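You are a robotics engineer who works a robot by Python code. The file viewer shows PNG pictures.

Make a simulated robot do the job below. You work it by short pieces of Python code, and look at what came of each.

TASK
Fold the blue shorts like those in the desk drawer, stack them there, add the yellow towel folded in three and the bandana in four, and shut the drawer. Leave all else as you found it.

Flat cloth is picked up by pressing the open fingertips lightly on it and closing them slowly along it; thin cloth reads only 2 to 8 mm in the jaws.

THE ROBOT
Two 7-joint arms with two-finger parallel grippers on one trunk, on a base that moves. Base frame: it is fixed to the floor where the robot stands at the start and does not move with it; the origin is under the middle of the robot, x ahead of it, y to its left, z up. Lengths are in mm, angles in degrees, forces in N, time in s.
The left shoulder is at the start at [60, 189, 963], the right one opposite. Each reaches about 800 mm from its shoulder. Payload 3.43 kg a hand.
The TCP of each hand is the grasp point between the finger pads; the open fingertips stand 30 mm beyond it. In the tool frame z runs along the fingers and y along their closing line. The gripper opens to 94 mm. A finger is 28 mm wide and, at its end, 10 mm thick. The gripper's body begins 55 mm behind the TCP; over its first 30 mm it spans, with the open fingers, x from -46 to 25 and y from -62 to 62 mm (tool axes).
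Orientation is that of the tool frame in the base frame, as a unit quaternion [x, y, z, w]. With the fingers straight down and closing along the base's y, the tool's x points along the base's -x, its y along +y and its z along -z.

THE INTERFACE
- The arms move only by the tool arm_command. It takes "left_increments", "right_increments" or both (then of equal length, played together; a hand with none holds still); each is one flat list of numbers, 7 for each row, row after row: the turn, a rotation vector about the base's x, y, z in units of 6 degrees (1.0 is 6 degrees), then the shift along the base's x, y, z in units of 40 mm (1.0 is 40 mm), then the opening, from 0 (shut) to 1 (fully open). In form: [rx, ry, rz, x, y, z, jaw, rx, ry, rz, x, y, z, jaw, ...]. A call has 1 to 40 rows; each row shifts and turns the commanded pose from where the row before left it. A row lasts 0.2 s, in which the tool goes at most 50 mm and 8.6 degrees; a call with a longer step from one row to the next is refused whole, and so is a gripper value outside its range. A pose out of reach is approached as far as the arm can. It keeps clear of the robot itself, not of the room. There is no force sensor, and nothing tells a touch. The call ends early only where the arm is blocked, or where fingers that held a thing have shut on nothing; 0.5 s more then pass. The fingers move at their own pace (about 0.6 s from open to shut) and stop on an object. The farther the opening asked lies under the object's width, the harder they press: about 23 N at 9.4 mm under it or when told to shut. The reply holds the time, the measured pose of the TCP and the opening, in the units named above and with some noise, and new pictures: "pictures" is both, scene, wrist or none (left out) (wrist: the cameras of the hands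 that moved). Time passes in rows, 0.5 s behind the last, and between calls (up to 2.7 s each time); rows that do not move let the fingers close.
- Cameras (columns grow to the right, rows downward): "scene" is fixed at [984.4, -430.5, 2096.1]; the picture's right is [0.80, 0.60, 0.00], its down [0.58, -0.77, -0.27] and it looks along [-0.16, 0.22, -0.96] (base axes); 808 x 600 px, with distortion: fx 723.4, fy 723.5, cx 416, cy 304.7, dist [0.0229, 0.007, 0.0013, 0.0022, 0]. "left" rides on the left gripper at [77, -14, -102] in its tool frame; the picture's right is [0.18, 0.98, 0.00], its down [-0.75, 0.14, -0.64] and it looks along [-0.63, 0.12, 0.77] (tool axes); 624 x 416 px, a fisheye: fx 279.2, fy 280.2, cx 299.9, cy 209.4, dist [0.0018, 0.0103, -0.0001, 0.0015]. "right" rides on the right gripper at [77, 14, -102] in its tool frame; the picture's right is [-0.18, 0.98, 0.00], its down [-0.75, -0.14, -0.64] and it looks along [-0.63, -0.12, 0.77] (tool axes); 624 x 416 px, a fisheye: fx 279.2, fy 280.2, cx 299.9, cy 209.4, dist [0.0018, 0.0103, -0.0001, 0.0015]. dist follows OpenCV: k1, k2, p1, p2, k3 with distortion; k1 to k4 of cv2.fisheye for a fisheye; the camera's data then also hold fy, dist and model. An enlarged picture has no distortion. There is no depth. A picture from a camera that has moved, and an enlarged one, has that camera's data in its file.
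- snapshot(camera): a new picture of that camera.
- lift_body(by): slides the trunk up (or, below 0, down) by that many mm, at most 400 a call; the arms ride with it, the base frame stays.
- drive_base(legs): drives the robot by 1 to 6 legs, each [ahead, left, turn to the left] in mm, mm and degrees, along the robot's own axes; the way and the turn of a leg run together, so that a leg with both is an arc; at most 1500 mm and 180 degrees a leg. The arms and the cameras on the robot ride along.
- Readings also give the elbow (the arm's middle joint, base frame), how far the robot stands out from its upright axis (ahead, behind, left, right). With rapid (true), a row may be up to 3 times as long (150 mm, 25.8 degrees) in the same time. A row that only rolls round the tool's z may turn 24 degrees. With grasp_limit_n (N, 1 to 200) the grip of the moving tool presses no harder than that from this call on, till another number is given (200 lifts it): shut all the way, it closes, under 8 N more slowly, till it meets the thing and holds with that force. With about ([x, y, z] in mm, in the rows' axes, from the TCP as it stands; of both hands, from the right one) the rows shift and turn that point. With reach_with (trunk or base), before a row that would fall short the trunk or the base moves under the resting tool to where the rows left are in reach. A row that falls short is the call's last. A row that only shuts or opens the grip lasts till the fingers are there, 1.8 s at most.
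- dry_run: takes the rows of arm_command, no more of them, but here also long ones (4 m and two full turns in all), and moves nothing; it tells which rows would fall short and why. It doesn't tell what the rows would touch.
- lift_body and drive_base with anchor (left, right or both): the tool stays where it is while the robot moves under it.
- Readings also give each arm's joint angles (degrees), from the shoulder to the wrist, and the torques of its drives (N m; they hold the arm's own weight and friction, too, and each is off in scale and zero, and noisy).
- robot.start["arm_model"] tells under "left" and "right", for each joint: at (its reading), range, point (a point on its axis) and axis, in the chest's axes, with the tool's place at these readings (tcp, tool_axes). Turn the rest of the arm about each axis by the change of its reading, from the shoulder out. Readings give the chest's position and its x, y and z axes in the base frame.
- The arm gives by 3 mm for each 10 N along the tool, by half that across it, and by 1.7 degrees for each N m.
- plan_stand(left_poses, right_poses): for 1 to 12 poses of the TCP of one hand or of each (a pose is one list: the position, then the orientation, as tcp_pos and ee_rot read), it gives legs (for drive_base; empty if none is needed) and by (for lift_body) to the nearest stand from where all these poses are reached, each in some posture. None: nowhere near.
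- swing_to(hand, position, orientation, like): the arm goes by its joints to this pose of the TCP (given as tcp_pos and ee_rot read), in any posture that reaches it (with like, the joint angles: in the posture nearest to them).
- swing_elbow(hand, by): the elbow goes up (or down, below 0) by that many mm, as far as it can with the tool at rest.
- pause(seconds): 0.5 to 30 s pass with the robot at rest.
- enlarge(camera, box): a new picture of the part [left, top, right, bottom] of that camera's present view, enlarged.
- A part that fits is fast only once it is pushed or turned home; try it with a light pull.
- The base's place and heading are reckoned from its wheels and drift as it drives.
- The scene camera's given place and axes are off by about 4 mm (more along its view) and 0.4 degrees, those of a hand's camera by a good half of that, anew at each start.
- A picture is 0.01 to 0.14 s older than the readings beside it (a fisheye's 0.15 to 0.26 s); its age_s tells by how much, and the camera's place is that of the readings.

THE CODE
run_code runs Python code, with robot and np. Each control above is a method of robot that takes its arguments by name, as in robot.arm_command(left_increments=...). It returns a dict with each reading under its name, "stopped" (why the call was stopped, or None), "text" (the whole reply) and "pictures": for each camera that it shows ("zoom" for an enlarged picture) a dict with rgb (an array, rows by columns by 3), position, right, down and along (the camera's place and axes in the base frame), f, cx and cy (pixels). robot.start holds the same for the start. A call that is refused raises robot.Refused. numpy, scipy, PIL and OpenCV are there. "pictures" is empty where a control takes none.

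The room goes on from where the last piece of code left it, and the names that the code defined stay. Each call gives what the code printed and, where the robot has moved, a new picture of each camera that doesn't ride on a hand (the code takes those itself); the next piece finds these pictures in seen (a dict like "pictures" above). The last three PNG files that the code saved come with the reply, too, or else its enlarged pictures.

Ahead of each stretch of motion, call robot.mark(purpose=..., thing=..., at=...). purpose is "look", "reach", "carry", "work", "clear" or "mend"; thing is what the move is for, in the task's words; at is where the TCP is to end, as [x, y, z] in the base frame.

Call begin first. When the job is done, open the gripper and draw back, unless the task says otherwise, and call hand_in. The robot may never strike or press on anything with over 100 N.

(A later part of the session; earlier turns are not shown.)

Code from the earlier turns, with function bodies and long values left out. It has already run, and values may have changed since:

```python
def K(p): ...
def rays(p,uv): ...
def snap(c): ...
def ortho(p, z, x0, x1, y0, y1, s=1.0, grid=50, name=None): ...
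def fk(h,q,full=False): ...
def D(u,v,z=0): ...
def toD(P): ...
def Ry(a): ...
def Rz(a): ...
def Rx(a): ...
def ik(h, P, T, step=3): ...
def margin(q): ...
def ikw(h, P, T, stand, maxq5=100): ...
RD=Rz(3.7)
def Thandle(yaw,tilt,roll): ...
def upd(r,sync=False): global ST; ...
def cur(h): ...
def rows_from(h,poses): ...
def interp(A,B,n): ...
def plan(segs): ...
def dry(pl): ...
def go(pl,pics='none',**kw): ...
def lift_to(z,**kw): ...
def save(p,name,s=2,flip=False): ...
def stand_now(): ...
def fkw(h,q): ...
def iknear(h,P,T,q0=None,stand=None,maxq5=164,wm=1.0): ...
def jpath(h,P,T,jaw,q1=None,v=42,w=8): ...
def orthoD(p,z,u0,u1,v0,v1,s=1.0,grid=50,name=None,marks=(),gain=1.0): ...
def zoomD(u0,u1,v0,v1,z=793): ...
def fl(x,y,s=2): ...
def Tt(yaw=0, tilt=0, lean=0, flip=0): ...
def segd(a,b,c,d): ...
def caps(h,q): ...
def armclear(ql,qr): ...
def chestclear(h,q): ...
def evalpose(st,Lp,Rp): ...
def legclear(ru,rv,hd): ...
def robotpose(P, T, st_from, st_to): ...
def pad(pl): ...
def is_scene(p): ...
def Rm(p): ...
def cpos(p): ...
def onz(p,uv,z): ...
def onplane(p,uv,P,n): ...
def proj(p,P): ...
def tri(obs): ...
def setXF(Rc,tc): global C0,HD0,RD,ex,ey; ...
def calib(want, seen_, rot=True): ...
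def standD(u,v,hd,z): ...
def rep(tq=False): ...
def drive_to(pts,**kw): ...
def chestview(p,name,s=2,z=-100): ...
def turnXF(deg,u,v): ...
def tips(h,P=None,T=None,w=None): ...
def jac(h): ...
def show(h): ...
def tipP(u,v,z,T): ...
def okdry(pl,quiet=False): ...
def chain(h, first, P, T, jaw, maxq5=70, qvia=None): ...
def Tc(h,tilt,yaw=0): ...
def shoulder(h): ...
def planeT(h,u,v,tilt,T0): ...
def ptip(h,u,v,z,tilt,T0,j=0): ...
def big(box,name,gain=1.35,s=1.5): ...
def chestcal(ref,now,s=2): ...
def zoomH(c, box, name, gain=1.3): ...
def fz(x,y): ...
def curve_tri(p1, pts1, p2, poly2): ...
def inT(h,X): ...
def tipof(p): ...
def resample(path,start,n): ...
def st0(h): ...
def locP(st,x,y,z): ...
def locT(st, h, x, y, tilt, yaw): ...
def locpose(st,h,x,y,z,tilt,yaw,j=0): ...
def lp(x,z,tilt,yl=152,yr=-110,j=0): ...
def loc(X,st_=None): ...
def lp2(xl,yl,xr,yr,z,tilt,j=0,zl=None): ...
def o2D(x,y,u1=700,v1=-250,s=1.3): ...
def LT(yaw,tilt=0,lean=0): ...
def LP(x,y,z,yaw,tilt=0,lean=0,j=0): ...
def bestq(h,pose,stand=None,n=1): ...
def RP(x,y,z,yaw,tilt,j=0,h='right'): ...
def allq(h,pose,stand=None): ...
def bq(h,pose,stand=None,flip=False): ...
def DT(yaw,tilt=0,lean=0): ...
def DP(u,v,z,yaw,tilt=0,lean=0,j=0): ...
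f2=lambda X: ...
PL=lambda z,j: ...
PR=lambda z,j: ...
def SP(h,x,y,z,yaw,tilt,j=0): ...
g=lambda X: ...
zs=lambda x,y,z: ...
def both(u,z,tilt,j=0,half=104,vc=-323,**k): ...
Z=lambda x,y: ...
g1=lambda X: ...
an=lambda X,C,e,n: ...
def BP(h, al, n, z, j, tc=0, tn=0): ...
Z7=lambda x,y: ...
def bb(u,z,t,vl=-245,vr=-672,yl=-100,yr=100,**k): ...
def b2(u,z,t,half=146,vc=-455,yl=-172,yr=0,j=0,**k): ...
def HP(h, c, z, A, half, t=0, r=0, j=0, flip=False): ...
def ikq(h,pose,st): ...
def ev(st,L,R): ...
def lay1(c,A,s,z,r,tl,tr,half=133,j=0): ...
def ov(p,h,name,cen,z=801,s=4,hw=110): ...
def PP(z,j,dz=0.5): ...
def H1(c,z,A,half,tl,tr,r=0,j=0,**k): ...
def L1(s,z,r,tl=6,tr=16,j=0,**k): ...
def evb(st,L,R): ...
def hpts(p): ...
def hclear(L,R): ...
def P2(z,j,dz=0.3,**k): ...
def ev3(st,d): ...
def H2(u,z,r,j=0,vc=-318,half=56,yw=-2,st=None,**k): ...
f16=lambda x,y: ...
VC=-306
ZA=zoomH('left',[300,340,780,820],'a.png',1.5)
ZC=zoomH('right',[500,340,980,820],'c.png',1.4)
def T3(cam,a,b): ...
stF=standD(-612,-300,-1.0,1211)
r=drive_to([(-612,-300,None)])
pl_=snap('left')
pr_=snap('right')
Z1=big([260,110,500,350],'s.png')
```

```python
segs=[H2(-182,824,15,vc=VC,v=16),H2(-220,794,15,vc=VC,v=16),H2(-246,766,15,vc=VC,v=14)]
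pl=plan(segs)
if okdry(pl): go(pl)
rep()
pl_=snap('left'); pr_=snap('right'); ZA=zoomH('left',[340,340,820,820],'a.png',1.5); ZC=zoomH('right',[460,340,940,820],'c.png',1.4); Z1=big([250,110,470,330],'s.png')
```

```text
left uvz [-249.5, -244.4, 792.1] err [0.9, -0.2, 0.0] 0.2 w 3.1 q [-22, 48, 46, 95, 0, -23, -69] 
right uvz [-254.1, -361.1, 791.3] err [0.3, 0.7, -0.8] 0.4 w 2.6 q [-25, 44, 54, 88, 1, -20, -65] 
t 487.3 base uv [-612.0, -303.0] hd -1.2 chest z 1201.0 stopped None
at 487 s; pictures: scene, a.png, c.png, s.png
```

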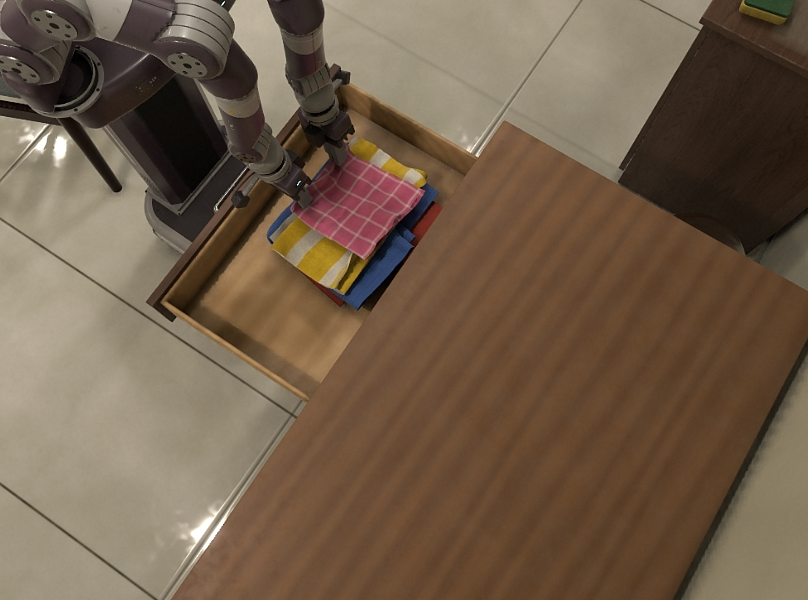

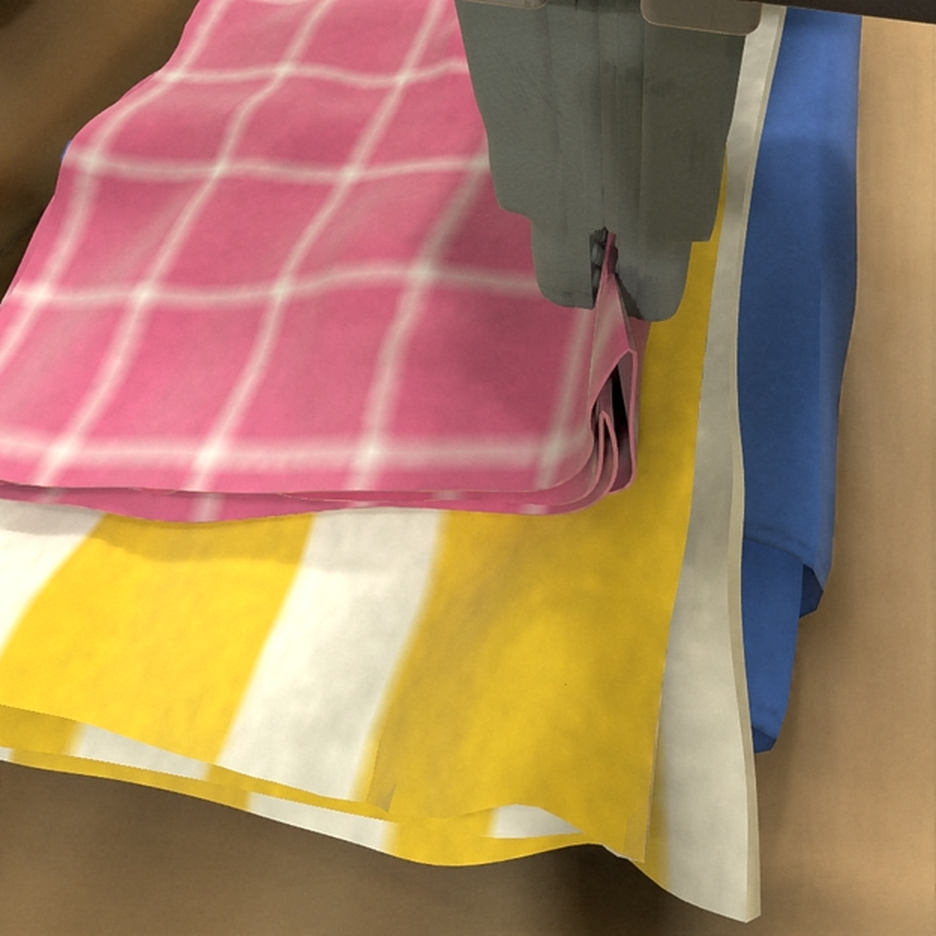

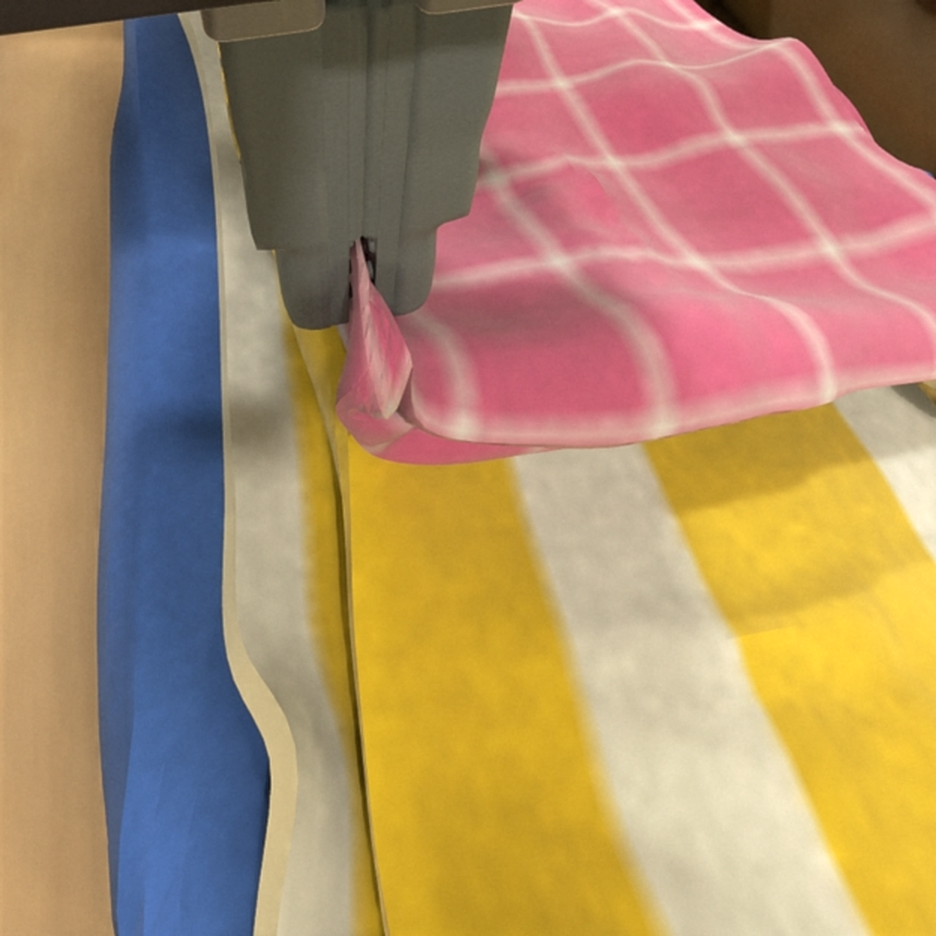

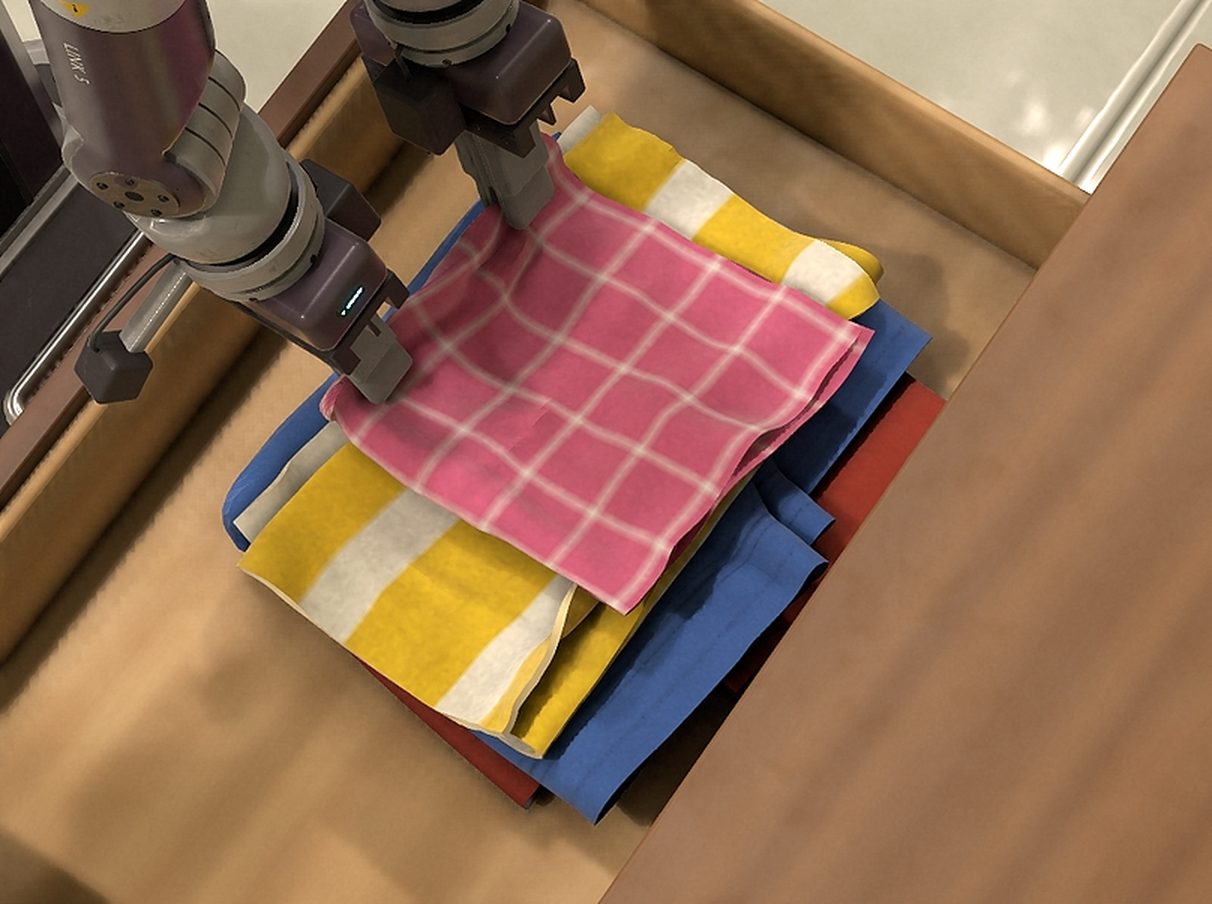

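```python
ZA2=zoomH('left',[160,260,620,720],'a.png',1.5); ZC2=zoomH('right',[660,320,1160,820],'c.png',1.4); Z2=big([325,175,425,300],'b.png',1.4)
for nm,cam,a,b in (('R 2,2',ZC,(830,246),(578,520+0)),('L 2,1',ZA,(38,293),(791,392)),('L 2,2',ZA,(142,293),(731,356)),('L 2,3',ZA,(280,289),(666,316)),('L 2,4',ZA,(420,272),(596,283)),('L3,1',ZA,(90,158),(751,436)),('L3,2',ZA,(222,168),(687,401)),('L3,3',ZA,(350,175),(620,365)),
  ('R2,2',ZC,(830,246),(600,514)),('R2,3',ZC,(700,262),(528,472)),('R2,4',ZC,(557,262),(459,428)),('R3,1',ZC,(840,128),(710,491)),('R3,2',ZC,(733,137),(637,452)),('R3,3',ZC,(613,160),(577,420))):
    print(nm,*T3(cam,a,b))
```

```text
R 2,2 [-124.9, -360.9, 754.8] [1.3, 1.3]
L 2,1 [-80.0, -248.3, 741.7] [2.8, 2.8]
L 2,2 [-115.0, -248.3, 742.8] [2.3, 2.3]
L 2,3 [-154.5, -248.7, 743.5] [3.1, 3.1]
L 2,4 [-192.0, -252.7, 746.3] [1.7, 1.7]
L3,1 [-80.5, -283.2, 755.5] [3.2, 3.2]
L3,2 [-119.5, -283.3, 748.8] [4.1, 4.1]
L3,3 [-158.5, -283.2, 745.1] [3.1, 3.1]
R2,2 [-118.1, -354.2, 750.3] [1.7, 1.7]
R2,3 [-159.3, -355.9, 750.6] [2.1, 2.1]
R2,4 [-199.2, -356.2, 754.6] [1.9, 1.9]
R3,1 [-80.3, -314.4, 751.3] [0.6, 0.6]
R3,2 [-121.4, -316.9, 750.7] [0.7, 0.7]
R3,3 [-157.5, -317.0, 743.2] [1.0, 1.0]
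at 487 s; pictures: a.png, c.png, b.png
```

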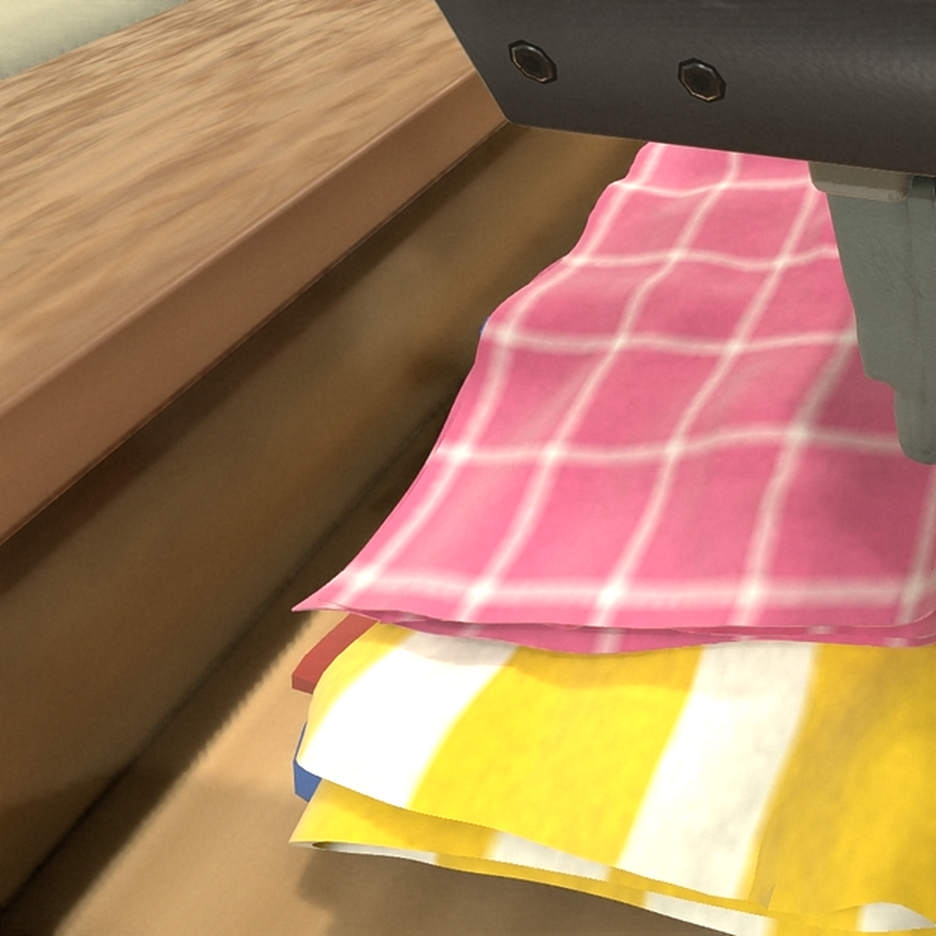

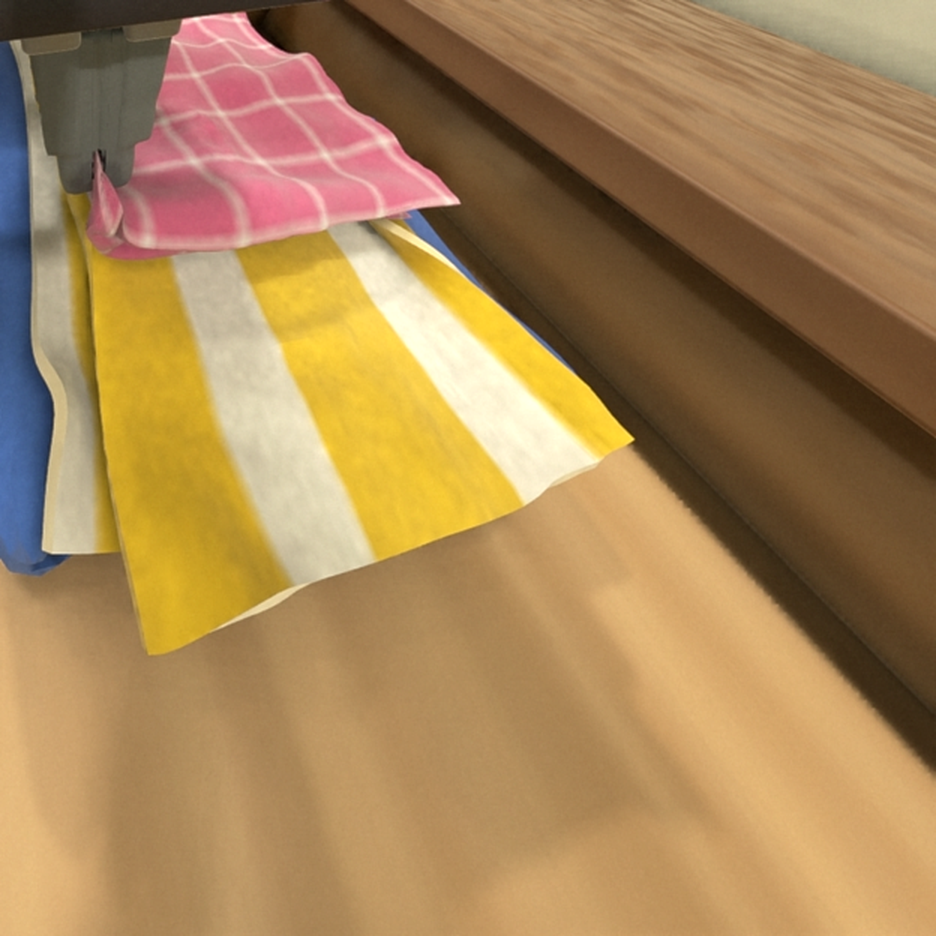

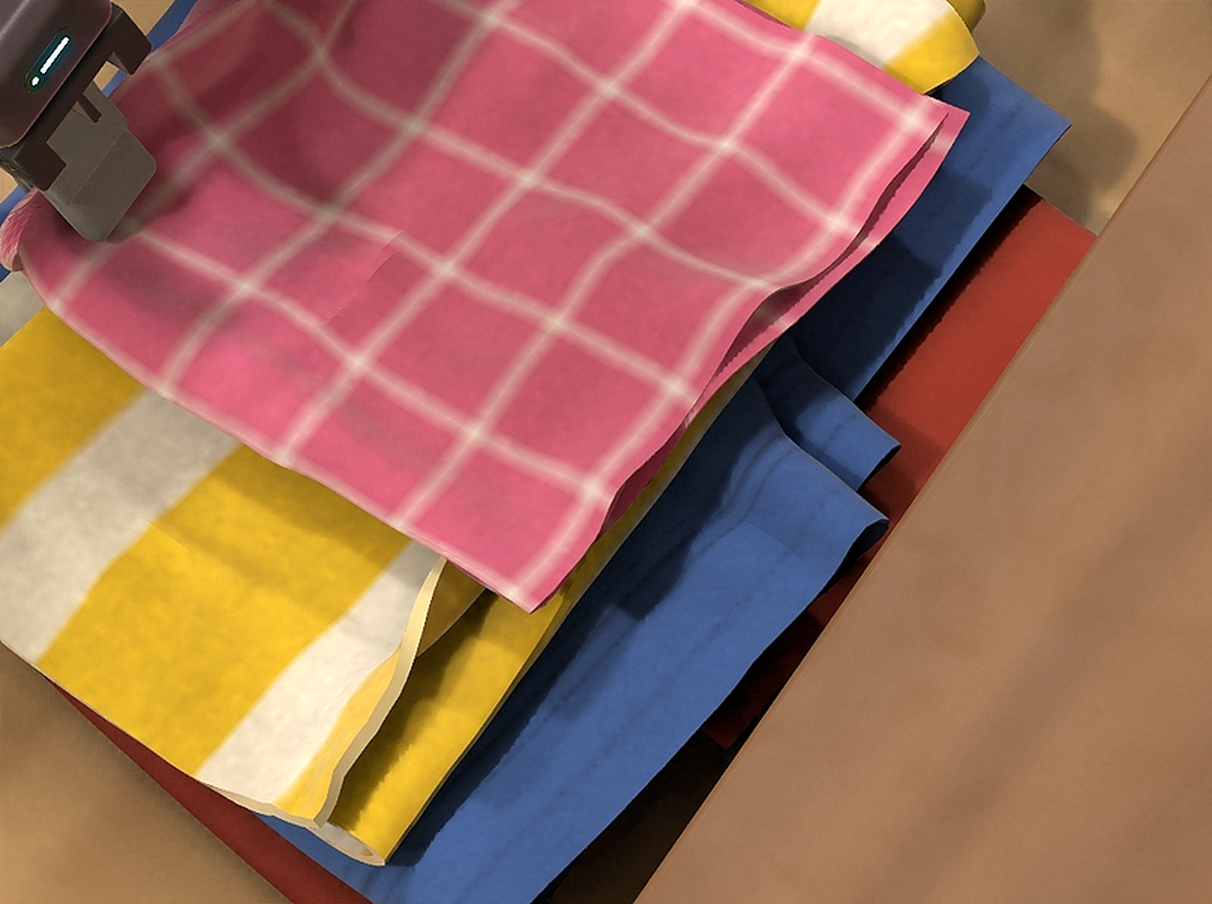

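```python
def T4(cam,a,sc,b):
    X,e=tri([(cam,[fz(*a)]),(sc,[Z(*b)])]); return g1(X).tolist(),e
print('towel FR',T4(ZC2,(633,440),Z2,(322,822)))
print('towel hem',T4(ZC2,(375,223),Z2,(440,564)))
print('towel white R',T4(ZC2,(522,505),Z2,(200,775)))
print('band FR',T4(ZC2,(460,204),Z2,(531,611)))
print('band 2R',T4(ZC2,(410,175),Z2,(594,490)))
print('band FL',T4(ZA2,(292,609),Z2,(968,113)))
def onu(p,uv,u):
    d=RD.T@rays(p,[uv])[0]; o=toD(cpos(p)); return (o+d*(u-o[0])/d[0]).round(1)
def onzD(p,uv,z): return g1(onz(p,[uv],z))
for cam,top,bot in ((ZC2,(936,330),(936,468)),(ZC2,(600,108),(600,180)),(ZA2,(0,415),(0,545)),(ZA2,(400,115),(400,205))):
    X=onzD(cam,fz(*top),799); print(X,onu(cam,fz(*bot),X[0]))
```

```text
towel FR ([-92.5, -471.8, 752.8], [2.9, 2.9])
towel hem ([-110.1, -389.6, 741.5], [1.3, 1.3])
towel white R ([-132.6, -476.1, 736.3], [3.1, 3.1])
band FR ([-76.9, -392.8, 759.2], [2.4, 2.4])
band 2R ([-80.9, -363.3, 755.9], [11.7, 11.7])
band FL ([-63.8, -200.0, 741.1], [4.1, 4.1])
[  -5.4 -473.2  799. ] [  -5.4 -502.4  767.1]
[   6.1 -375.3  799. ] [   6.1 -399.4  772.6]
[ -17.9 -220.8  799. ] [ -17.9 -199.3  777.4]
[  -7.9 -361.7  799. ] [  -7.9 -337.   774.9]
at 487 s; pictures: none, as the robot has not moved
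```

```python
segs=[H2(-243,750,15,vc=VC,v=8),H2(-228,742,15,vc=VC,v=8)]
pl=plan(segs)
if okdry(pl): go(pl)
rep()
ZA2=zoomH('left',[240,300,760,820],'a.png',1.5); ZC2=zoomH('right',[560,280,1100,820],'c.png',1.4); Z1=big([250,110,470,330],'s.png')
```

```text
left uvz [-232.1, -245.3, 768.2] err [0.4, -0.3, 0.1] 0.2 w 3.1 q [-21, 54, 44, 88, -1, -21, -70] 
right uvz [-235.6, -361.5, 768.2] err [0.8, 0.9, 0.1] 0.3 w 2.6 q [-24, 50, 51, 81, 0, -18, -65] 
t 489.0 base uv [-612.0, -303.0] hd -1.2 chest z 1201.0 stopped None
at 489 s; pictures: scene, a.png, c.png, s.png
```

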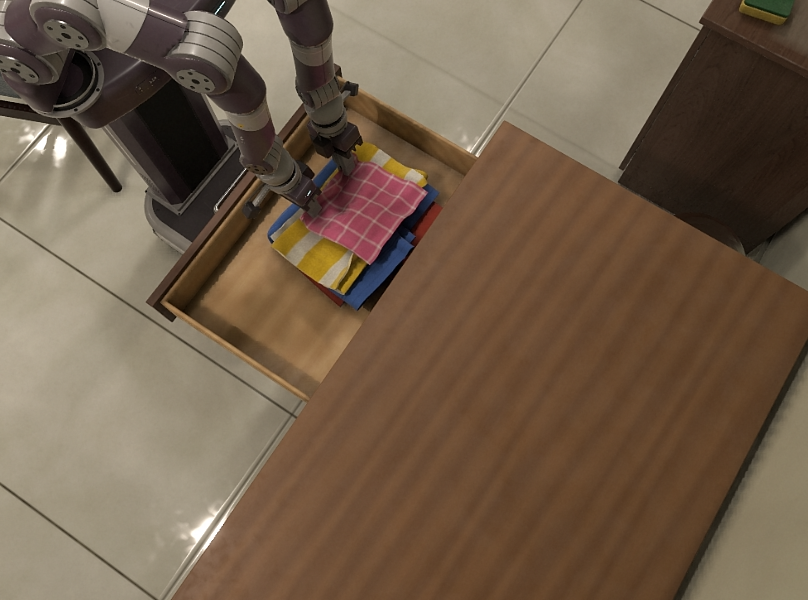

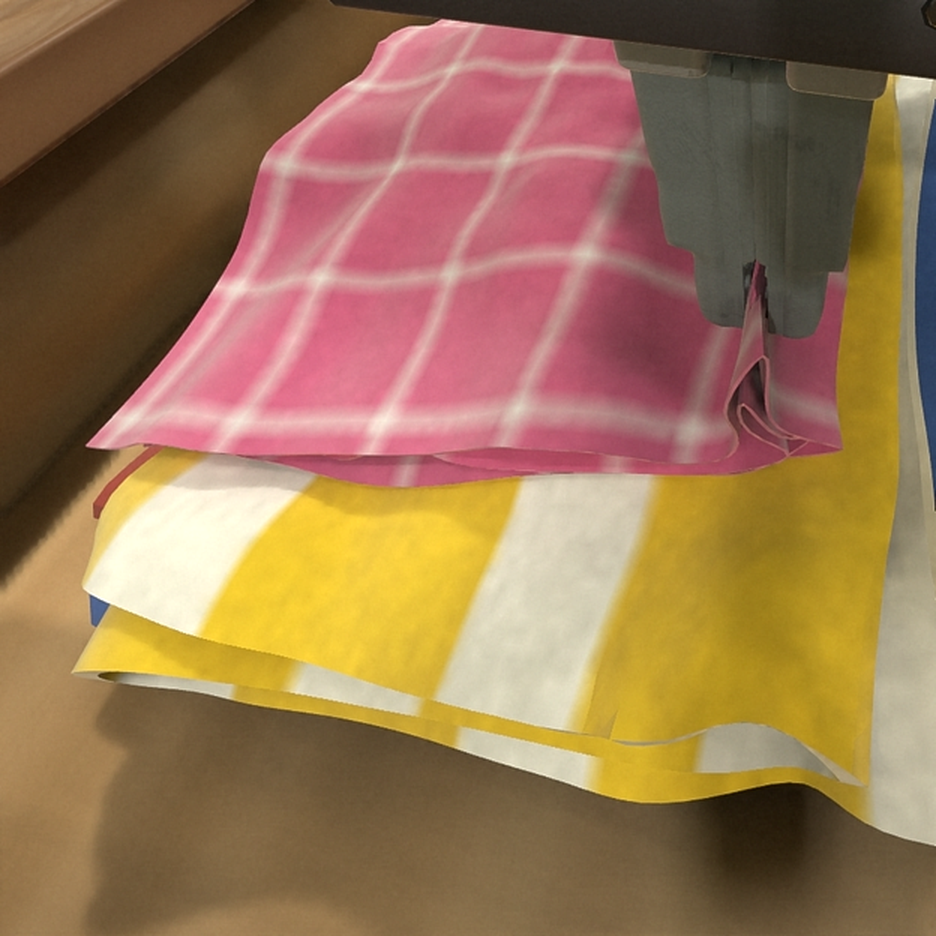

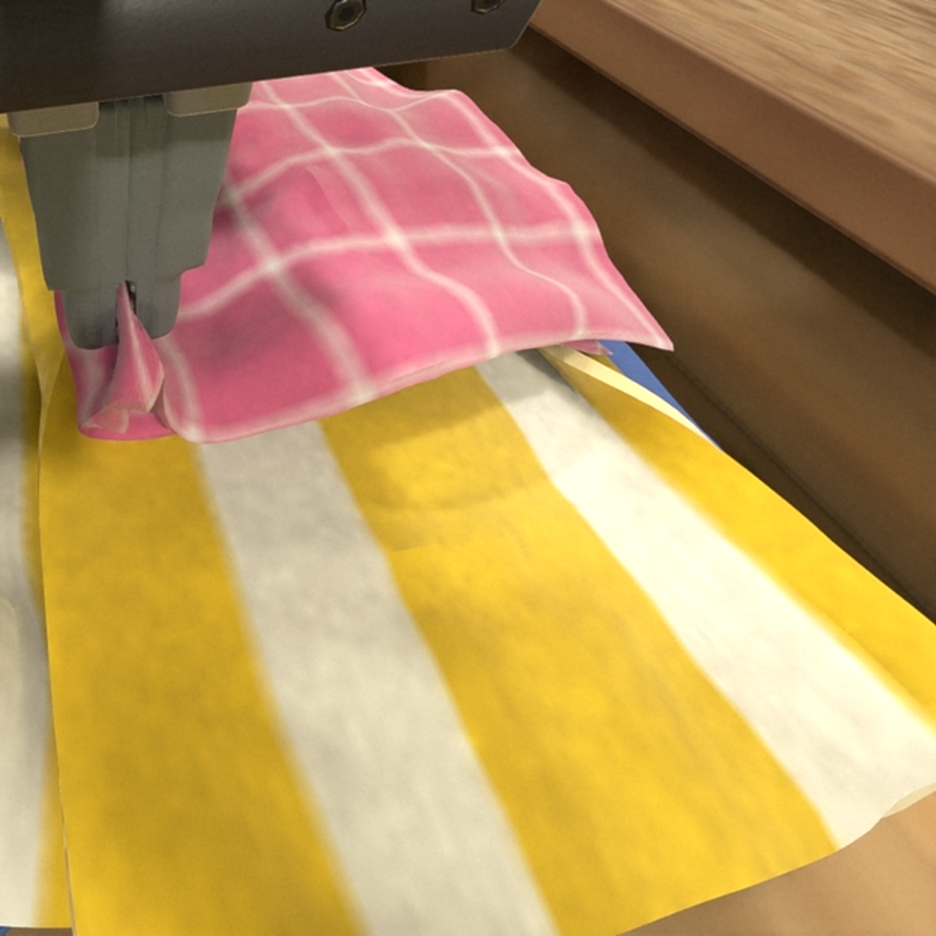

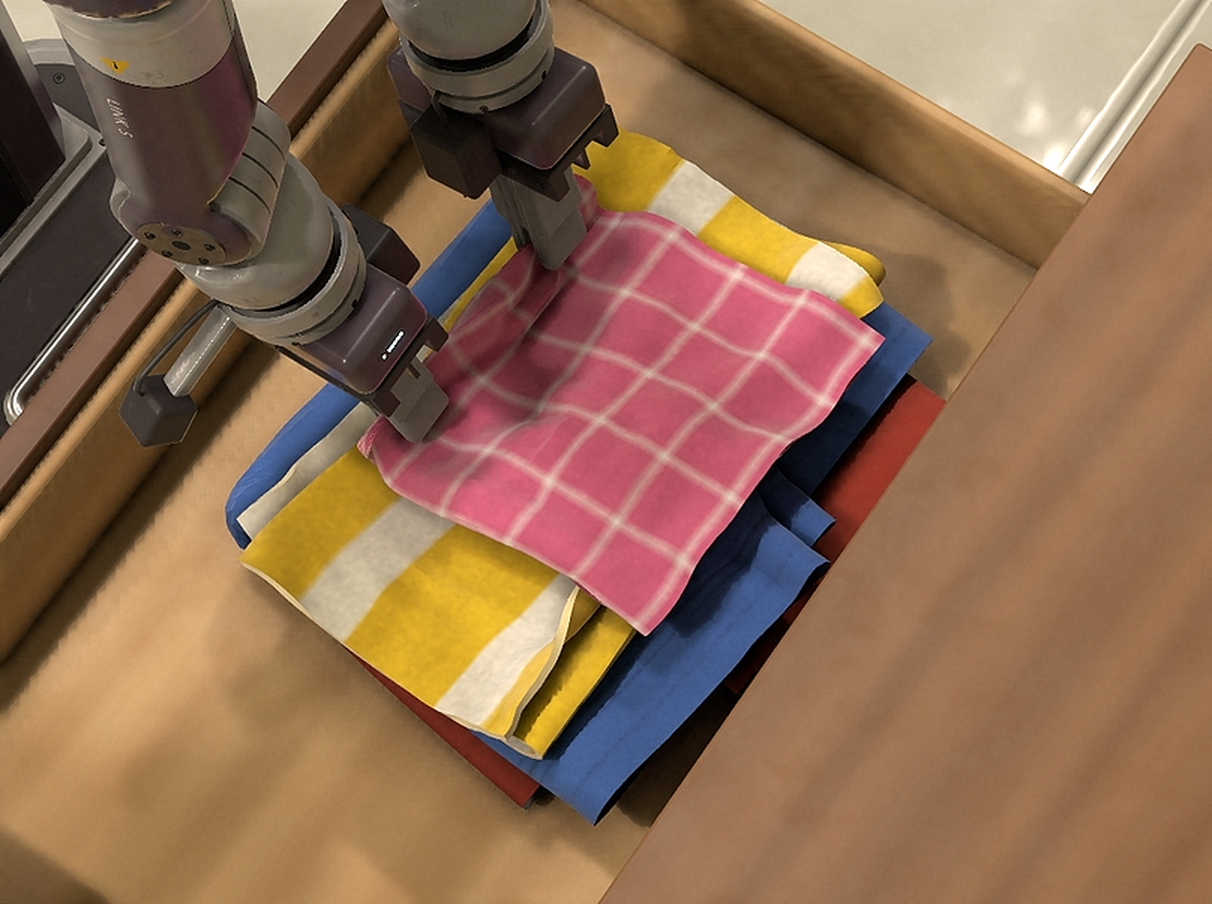

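```python
segs=[H2(-243,747,15,vc=VC,v=8),H2(-255,746,14,j=0.28,vc=VC,n=3),H2(-282,747,12,j=0.28,vc=VC,half=58,v=12),H2(-282,790,12,j=0.28,vc=VC,half=66,v=24),H2(-262,850,10,j=0.28,vc=VC,half=90,v=34)]
for s in segs: print(ev3(stand_now(),s))
pl=plan(segs); robot.mark(purpose='clear',thing='bandana',at=segs[-1]['left'][0].tolist())
if okdry(pl): go(pl)
rep()
ZA2=zoomH('left',[300,260,860,820],'a.png',1.5); ZC2=zoomH('right',[480,260,1040,820],'c.png',1.4); Z1=big([250,110,470,330],'s.png')
```

```text
(52, 52, 33, 92, [0, -25], [0, -23])
(49, 52, 25, 87, [0, -26], [0, -24])
(50, 48, 18, 67, [0, -26], [0, -24])
(43, 46, 39, 66, [0, -24], [0, -22])
(42, 42, 95, 91, [0, -10], [0, -10])
left uvz [-262.5, -210.6, 876.2] err [0.8, 0.4, -0.4] 0.3 w 26.0 q [-17, 30, 43, 110, 0, -13, -74] 
right uvz [-268.9, -393.8, 876.1] err [0.7, 0.2, -0.5] 0.3 w 26.0 q [-20, 26, 50, 103, -1, -10, -68] 
t 492.3 base uv [-612.0, -303.0] hd -1.2 chest z 1200.9 stopped None
at 492 s; pictures: scene, a.png, c.png, s.png
```

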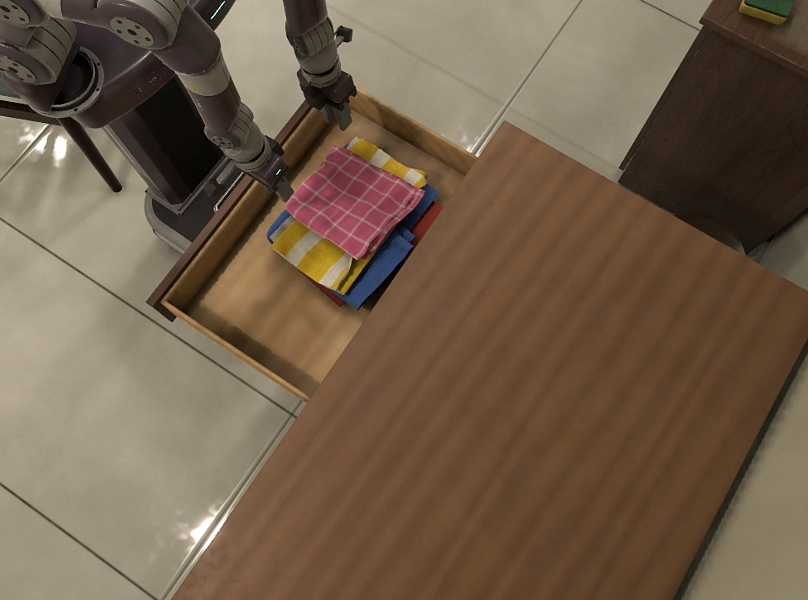

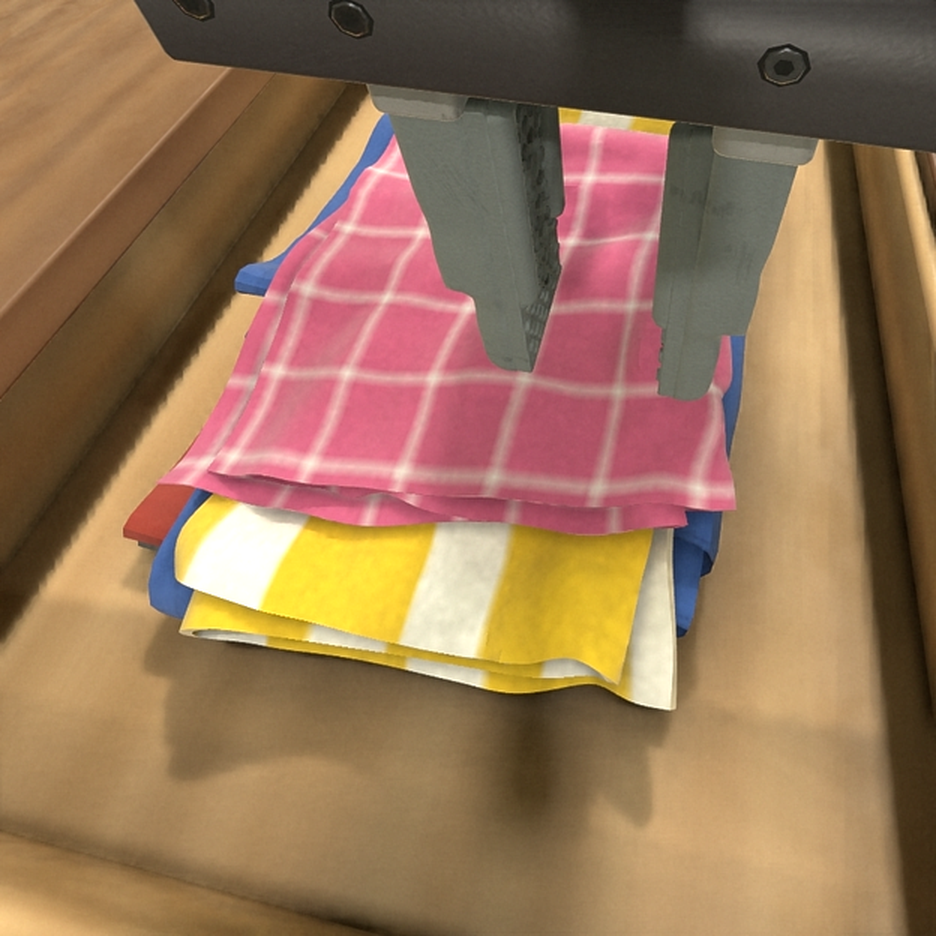

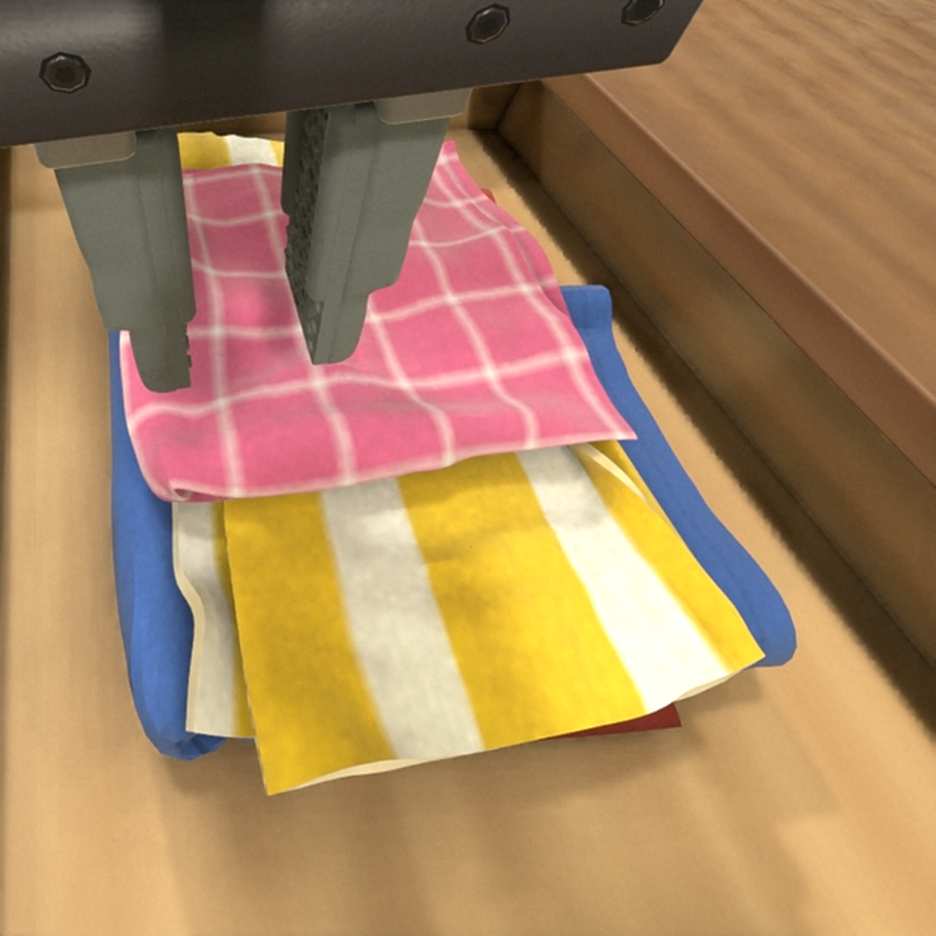

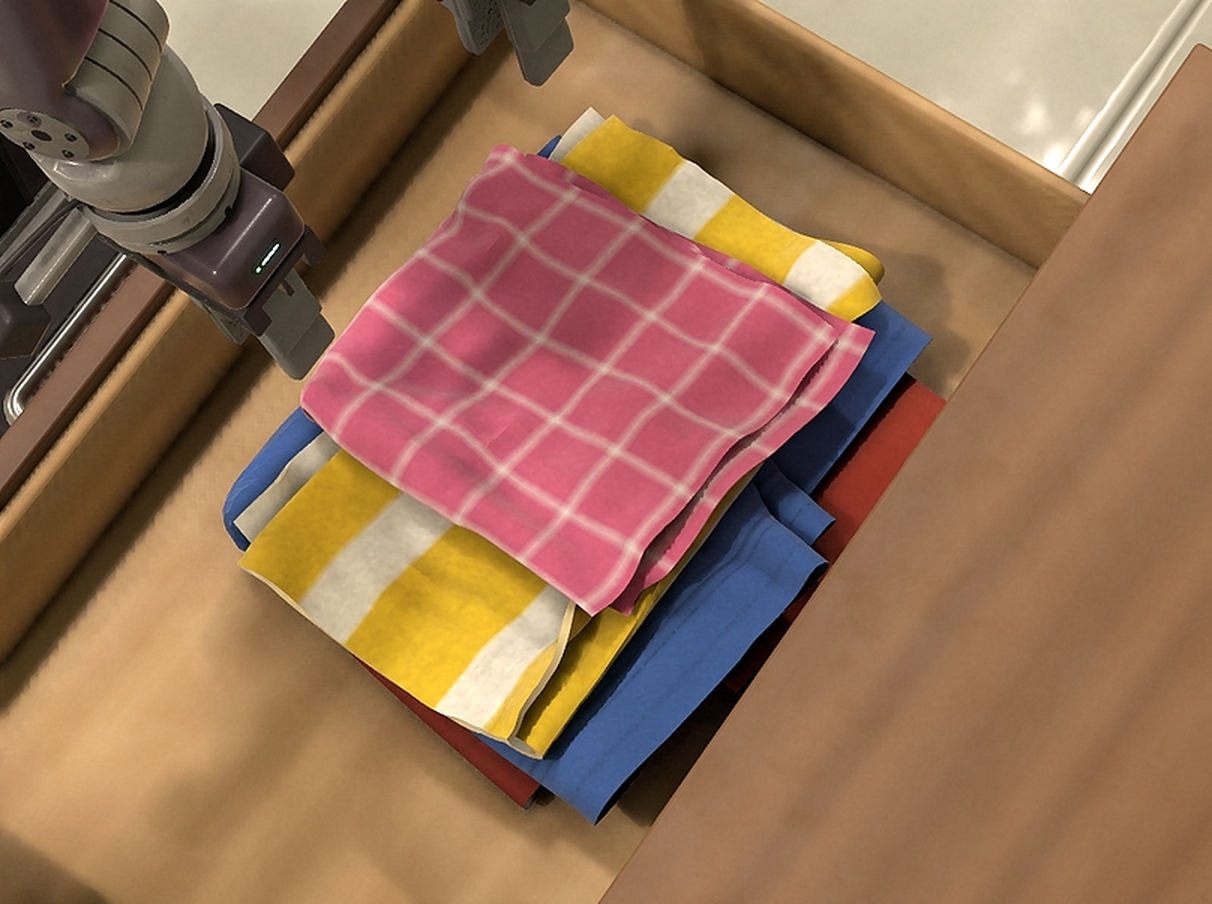

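```python
for nm,cam,a,b in (('band FR',ZC2,(636,438),(590,617)),('2R,1',ZC2,(572,354),(631,550)),('2R,2',ZC2,(492,368),(566,511)),('2R,3',ZC2,(409,389),(502,470)),('2R,4',ZC2,(320,380),(443,422)),('2R,5',ZC2,(222,398),(376,384)),('3R,1',ZC2,(534,285),(683,494)),('3R,2',ZC2,(452,297),(613,452)),('4R,1',ZC2,(500,230),(722,435)),('4R,2',ZC2,(422,244),(668,397)),('NR',ZC2,(172,497),(303,412)),
   ('towel FR',ZC2,(764,656),(514,740)),('hem',ZC2,(578,449),(571,602)),('hem mid',ZC2,(641,495),(553,664)),('white near edge R',ZC2,(645,710),(436,707)),
   ('FL',ZA2,(208,472),(838,341)),('2L,1',ZA2,(275,374),(773,385)),('2L,2',ZA2,(346,374),(713,350)),('2L,3',ZA2,(434,380),(650,316)),('2L,4',ZA2,(523,381),(586,277)),('2L,5',ZA2,(617,393),(522,240)),('NL',ZA2,(735,509),(499,144))):
    print(nm,*T4(cam,a,Z1,b))
orthoD(Z1,740,-320,0,-520,-130,s=2.6,grid=20,name='o.png',gain=1.3);
Z2=big([325,205,395,300],'b.png',1.4)
```

```text
band FR [-91.5, -401.0, 754.8] [1.3, 1.3]
2R,1 [-94.4, -361.6, 754.0] [1.0, 1.0]
2R,2 [-132.9, -361.3, 750.5] [1.0, 1.0]
2R,3 [-171.8, -361.5, 746.2] [2.8, 2.8]
2R,4 [-209.6, -355.9, 749.7] [1.2, 1.2]
2R,5 [-249.7, -356.6, 746.6] [1.1, 1.1]
3R,1 [-89.8, -323.5, 753.5] [0.6, 0.6]
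3R,2 [-131.9, -322.4, 748.7] [0.5, 0.5]
4R,1 [-90.3, -288.8, 755.8] [1.0, 1.0]
4R,2 [-127.2, -282.3, 742.1] [1.2, 1.2]
NR [-273.5, -387.4, 740.0] [1.9, 1.9]
towel FR [-89.4, -471.4, 746.4] [3.2, 3.2]
hem [-107.2, -396.3, 740.7] [1.4, 1.4]
hem mid [-96.2, -423.1, 744.1] [3.1, 3.1]
white near edge R [-133.3, -475.7, 735.2] [2.8, 2.8]
FL [-77.0, -210.5, 736.3] [2.7, 2.7]
2L,1 [-89.4, -251.0, 744.3] [3.2, 3.2]
2L,2 [-124.1, -252.0, 746.1] [3.1, 3.1]
2L,3 [-161.9, -253.0, 743.1] [3.6, 3.6]
2L,4 [-200.1, -253.6, 745.2] [3.9, 3.9]
2L,5 [-238.6, -252.7, 743.1] [2.9, 2.9]
NL [-281.9, -214.2, 738.7] [4.5, 4.5]
at 492 s; pictures: o.png, b.png
```

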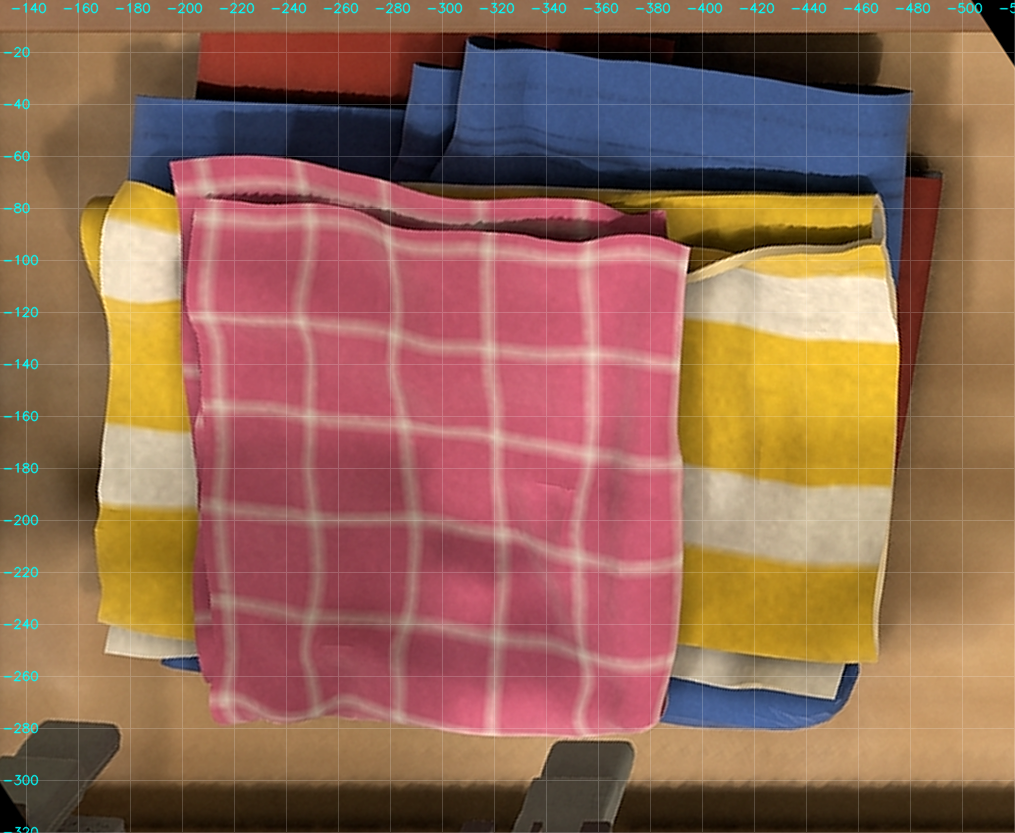

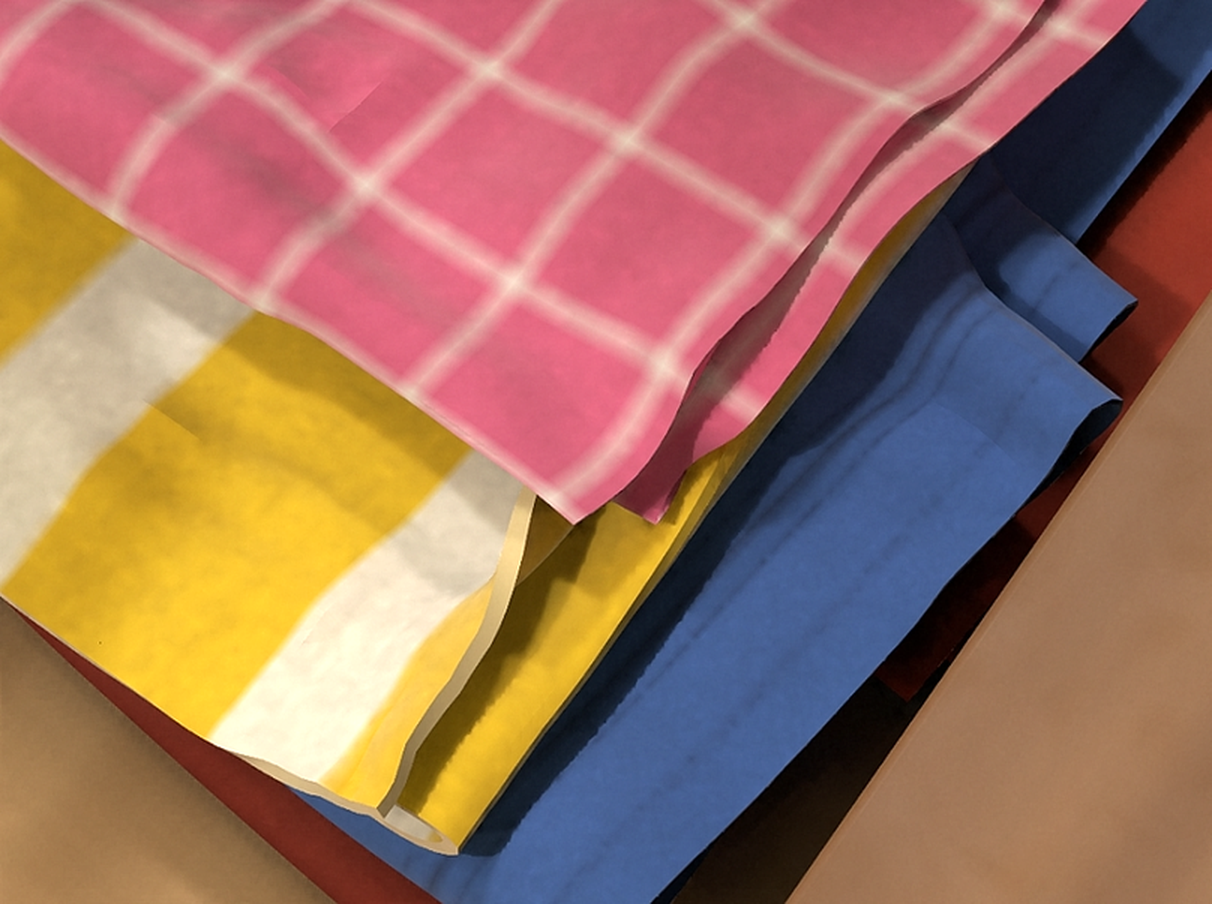

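```python
TRs=Tt(88)
def RP(u,v,z,t=8,j=0,**k): return dict(right=ptip('right',u,v,z,t,TRs,j),**k)
segs=[RP(-150,-412,790,j=0,v=36),RP(-128,-414,745,v=22),RP(-122,-414,733,v=8),RP(-92,-420,731,v=7)]
pl=plan(segs); robot.mark(purpose='mend',thing='yellow towel',at=segs[-1]['right'][0].tolist())
if okdry(pl): go(pl)
rep()
ZC2=zoomH('right',[400,300,900,800],'c.png',1.4); ZA2=zoomH('left',[300,260,860,820],'a.png',1.5); Z1=big([250,110,470,330],'s.png')
```

```text
Traceback (most recent call last):
  File "code218", line 3, in <module>
    segs=[RP(-150,-412,790,j=0,v=36),RP(-128,-414,745,v=22),RP(-122,-414,733,v=8),RP(-92,-420,731,v=7)]
          ~~^^^^^^^^^^^^^^^^^^^^^^^^
TypeError: RP() got multiple values for argument 'v'
at 492 s; pictures: none, as the robot has not moved
```

```python
def RP(uu,vv,z,t=8,j=0,**k): return dict(right=ptip('right',uu,vv,z,t,TRs,j),**k)
segs=[RP(-150,-412,790,j=0,v=36),RP(-128,-414,745,v=22),RP(-122,-414,733,v=8),RP(-92,-420,731,v=7)]
pl=plan(segs); robot.mark(purpose='mend',thing='yellow towel',at=segs[-1]['right'][0].tolist())
if okdry(pl): go(pl)
rep()
ZC2=zoomH('right',[400,300,900,800],'c.png',1.4); ZA2=zoomH('left',[300,260,860,820],'a.png',1.5); Z1=big([250,110,470,330],'s.png')
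```

```text
left uvz [-262.3, -210.6, 876.1] err [1.0, 0.4, -0.5] 0.3 w 26.0 q [-17, 30, 42, 110, 0, -13, -74] 
right uvz [-95.5, -419.7, 757.2] err [0.2, 0.9, -0.5] 0.2 w 0.0 q [-11, 68, 33, 56, 0, 16, -78] 
t 495.7 base uv [-612.0, -303.0] hd -1.2 chest z 1200.1 stopped None
at 496 s; pictures: scene, c.png, a.png, s.png
```

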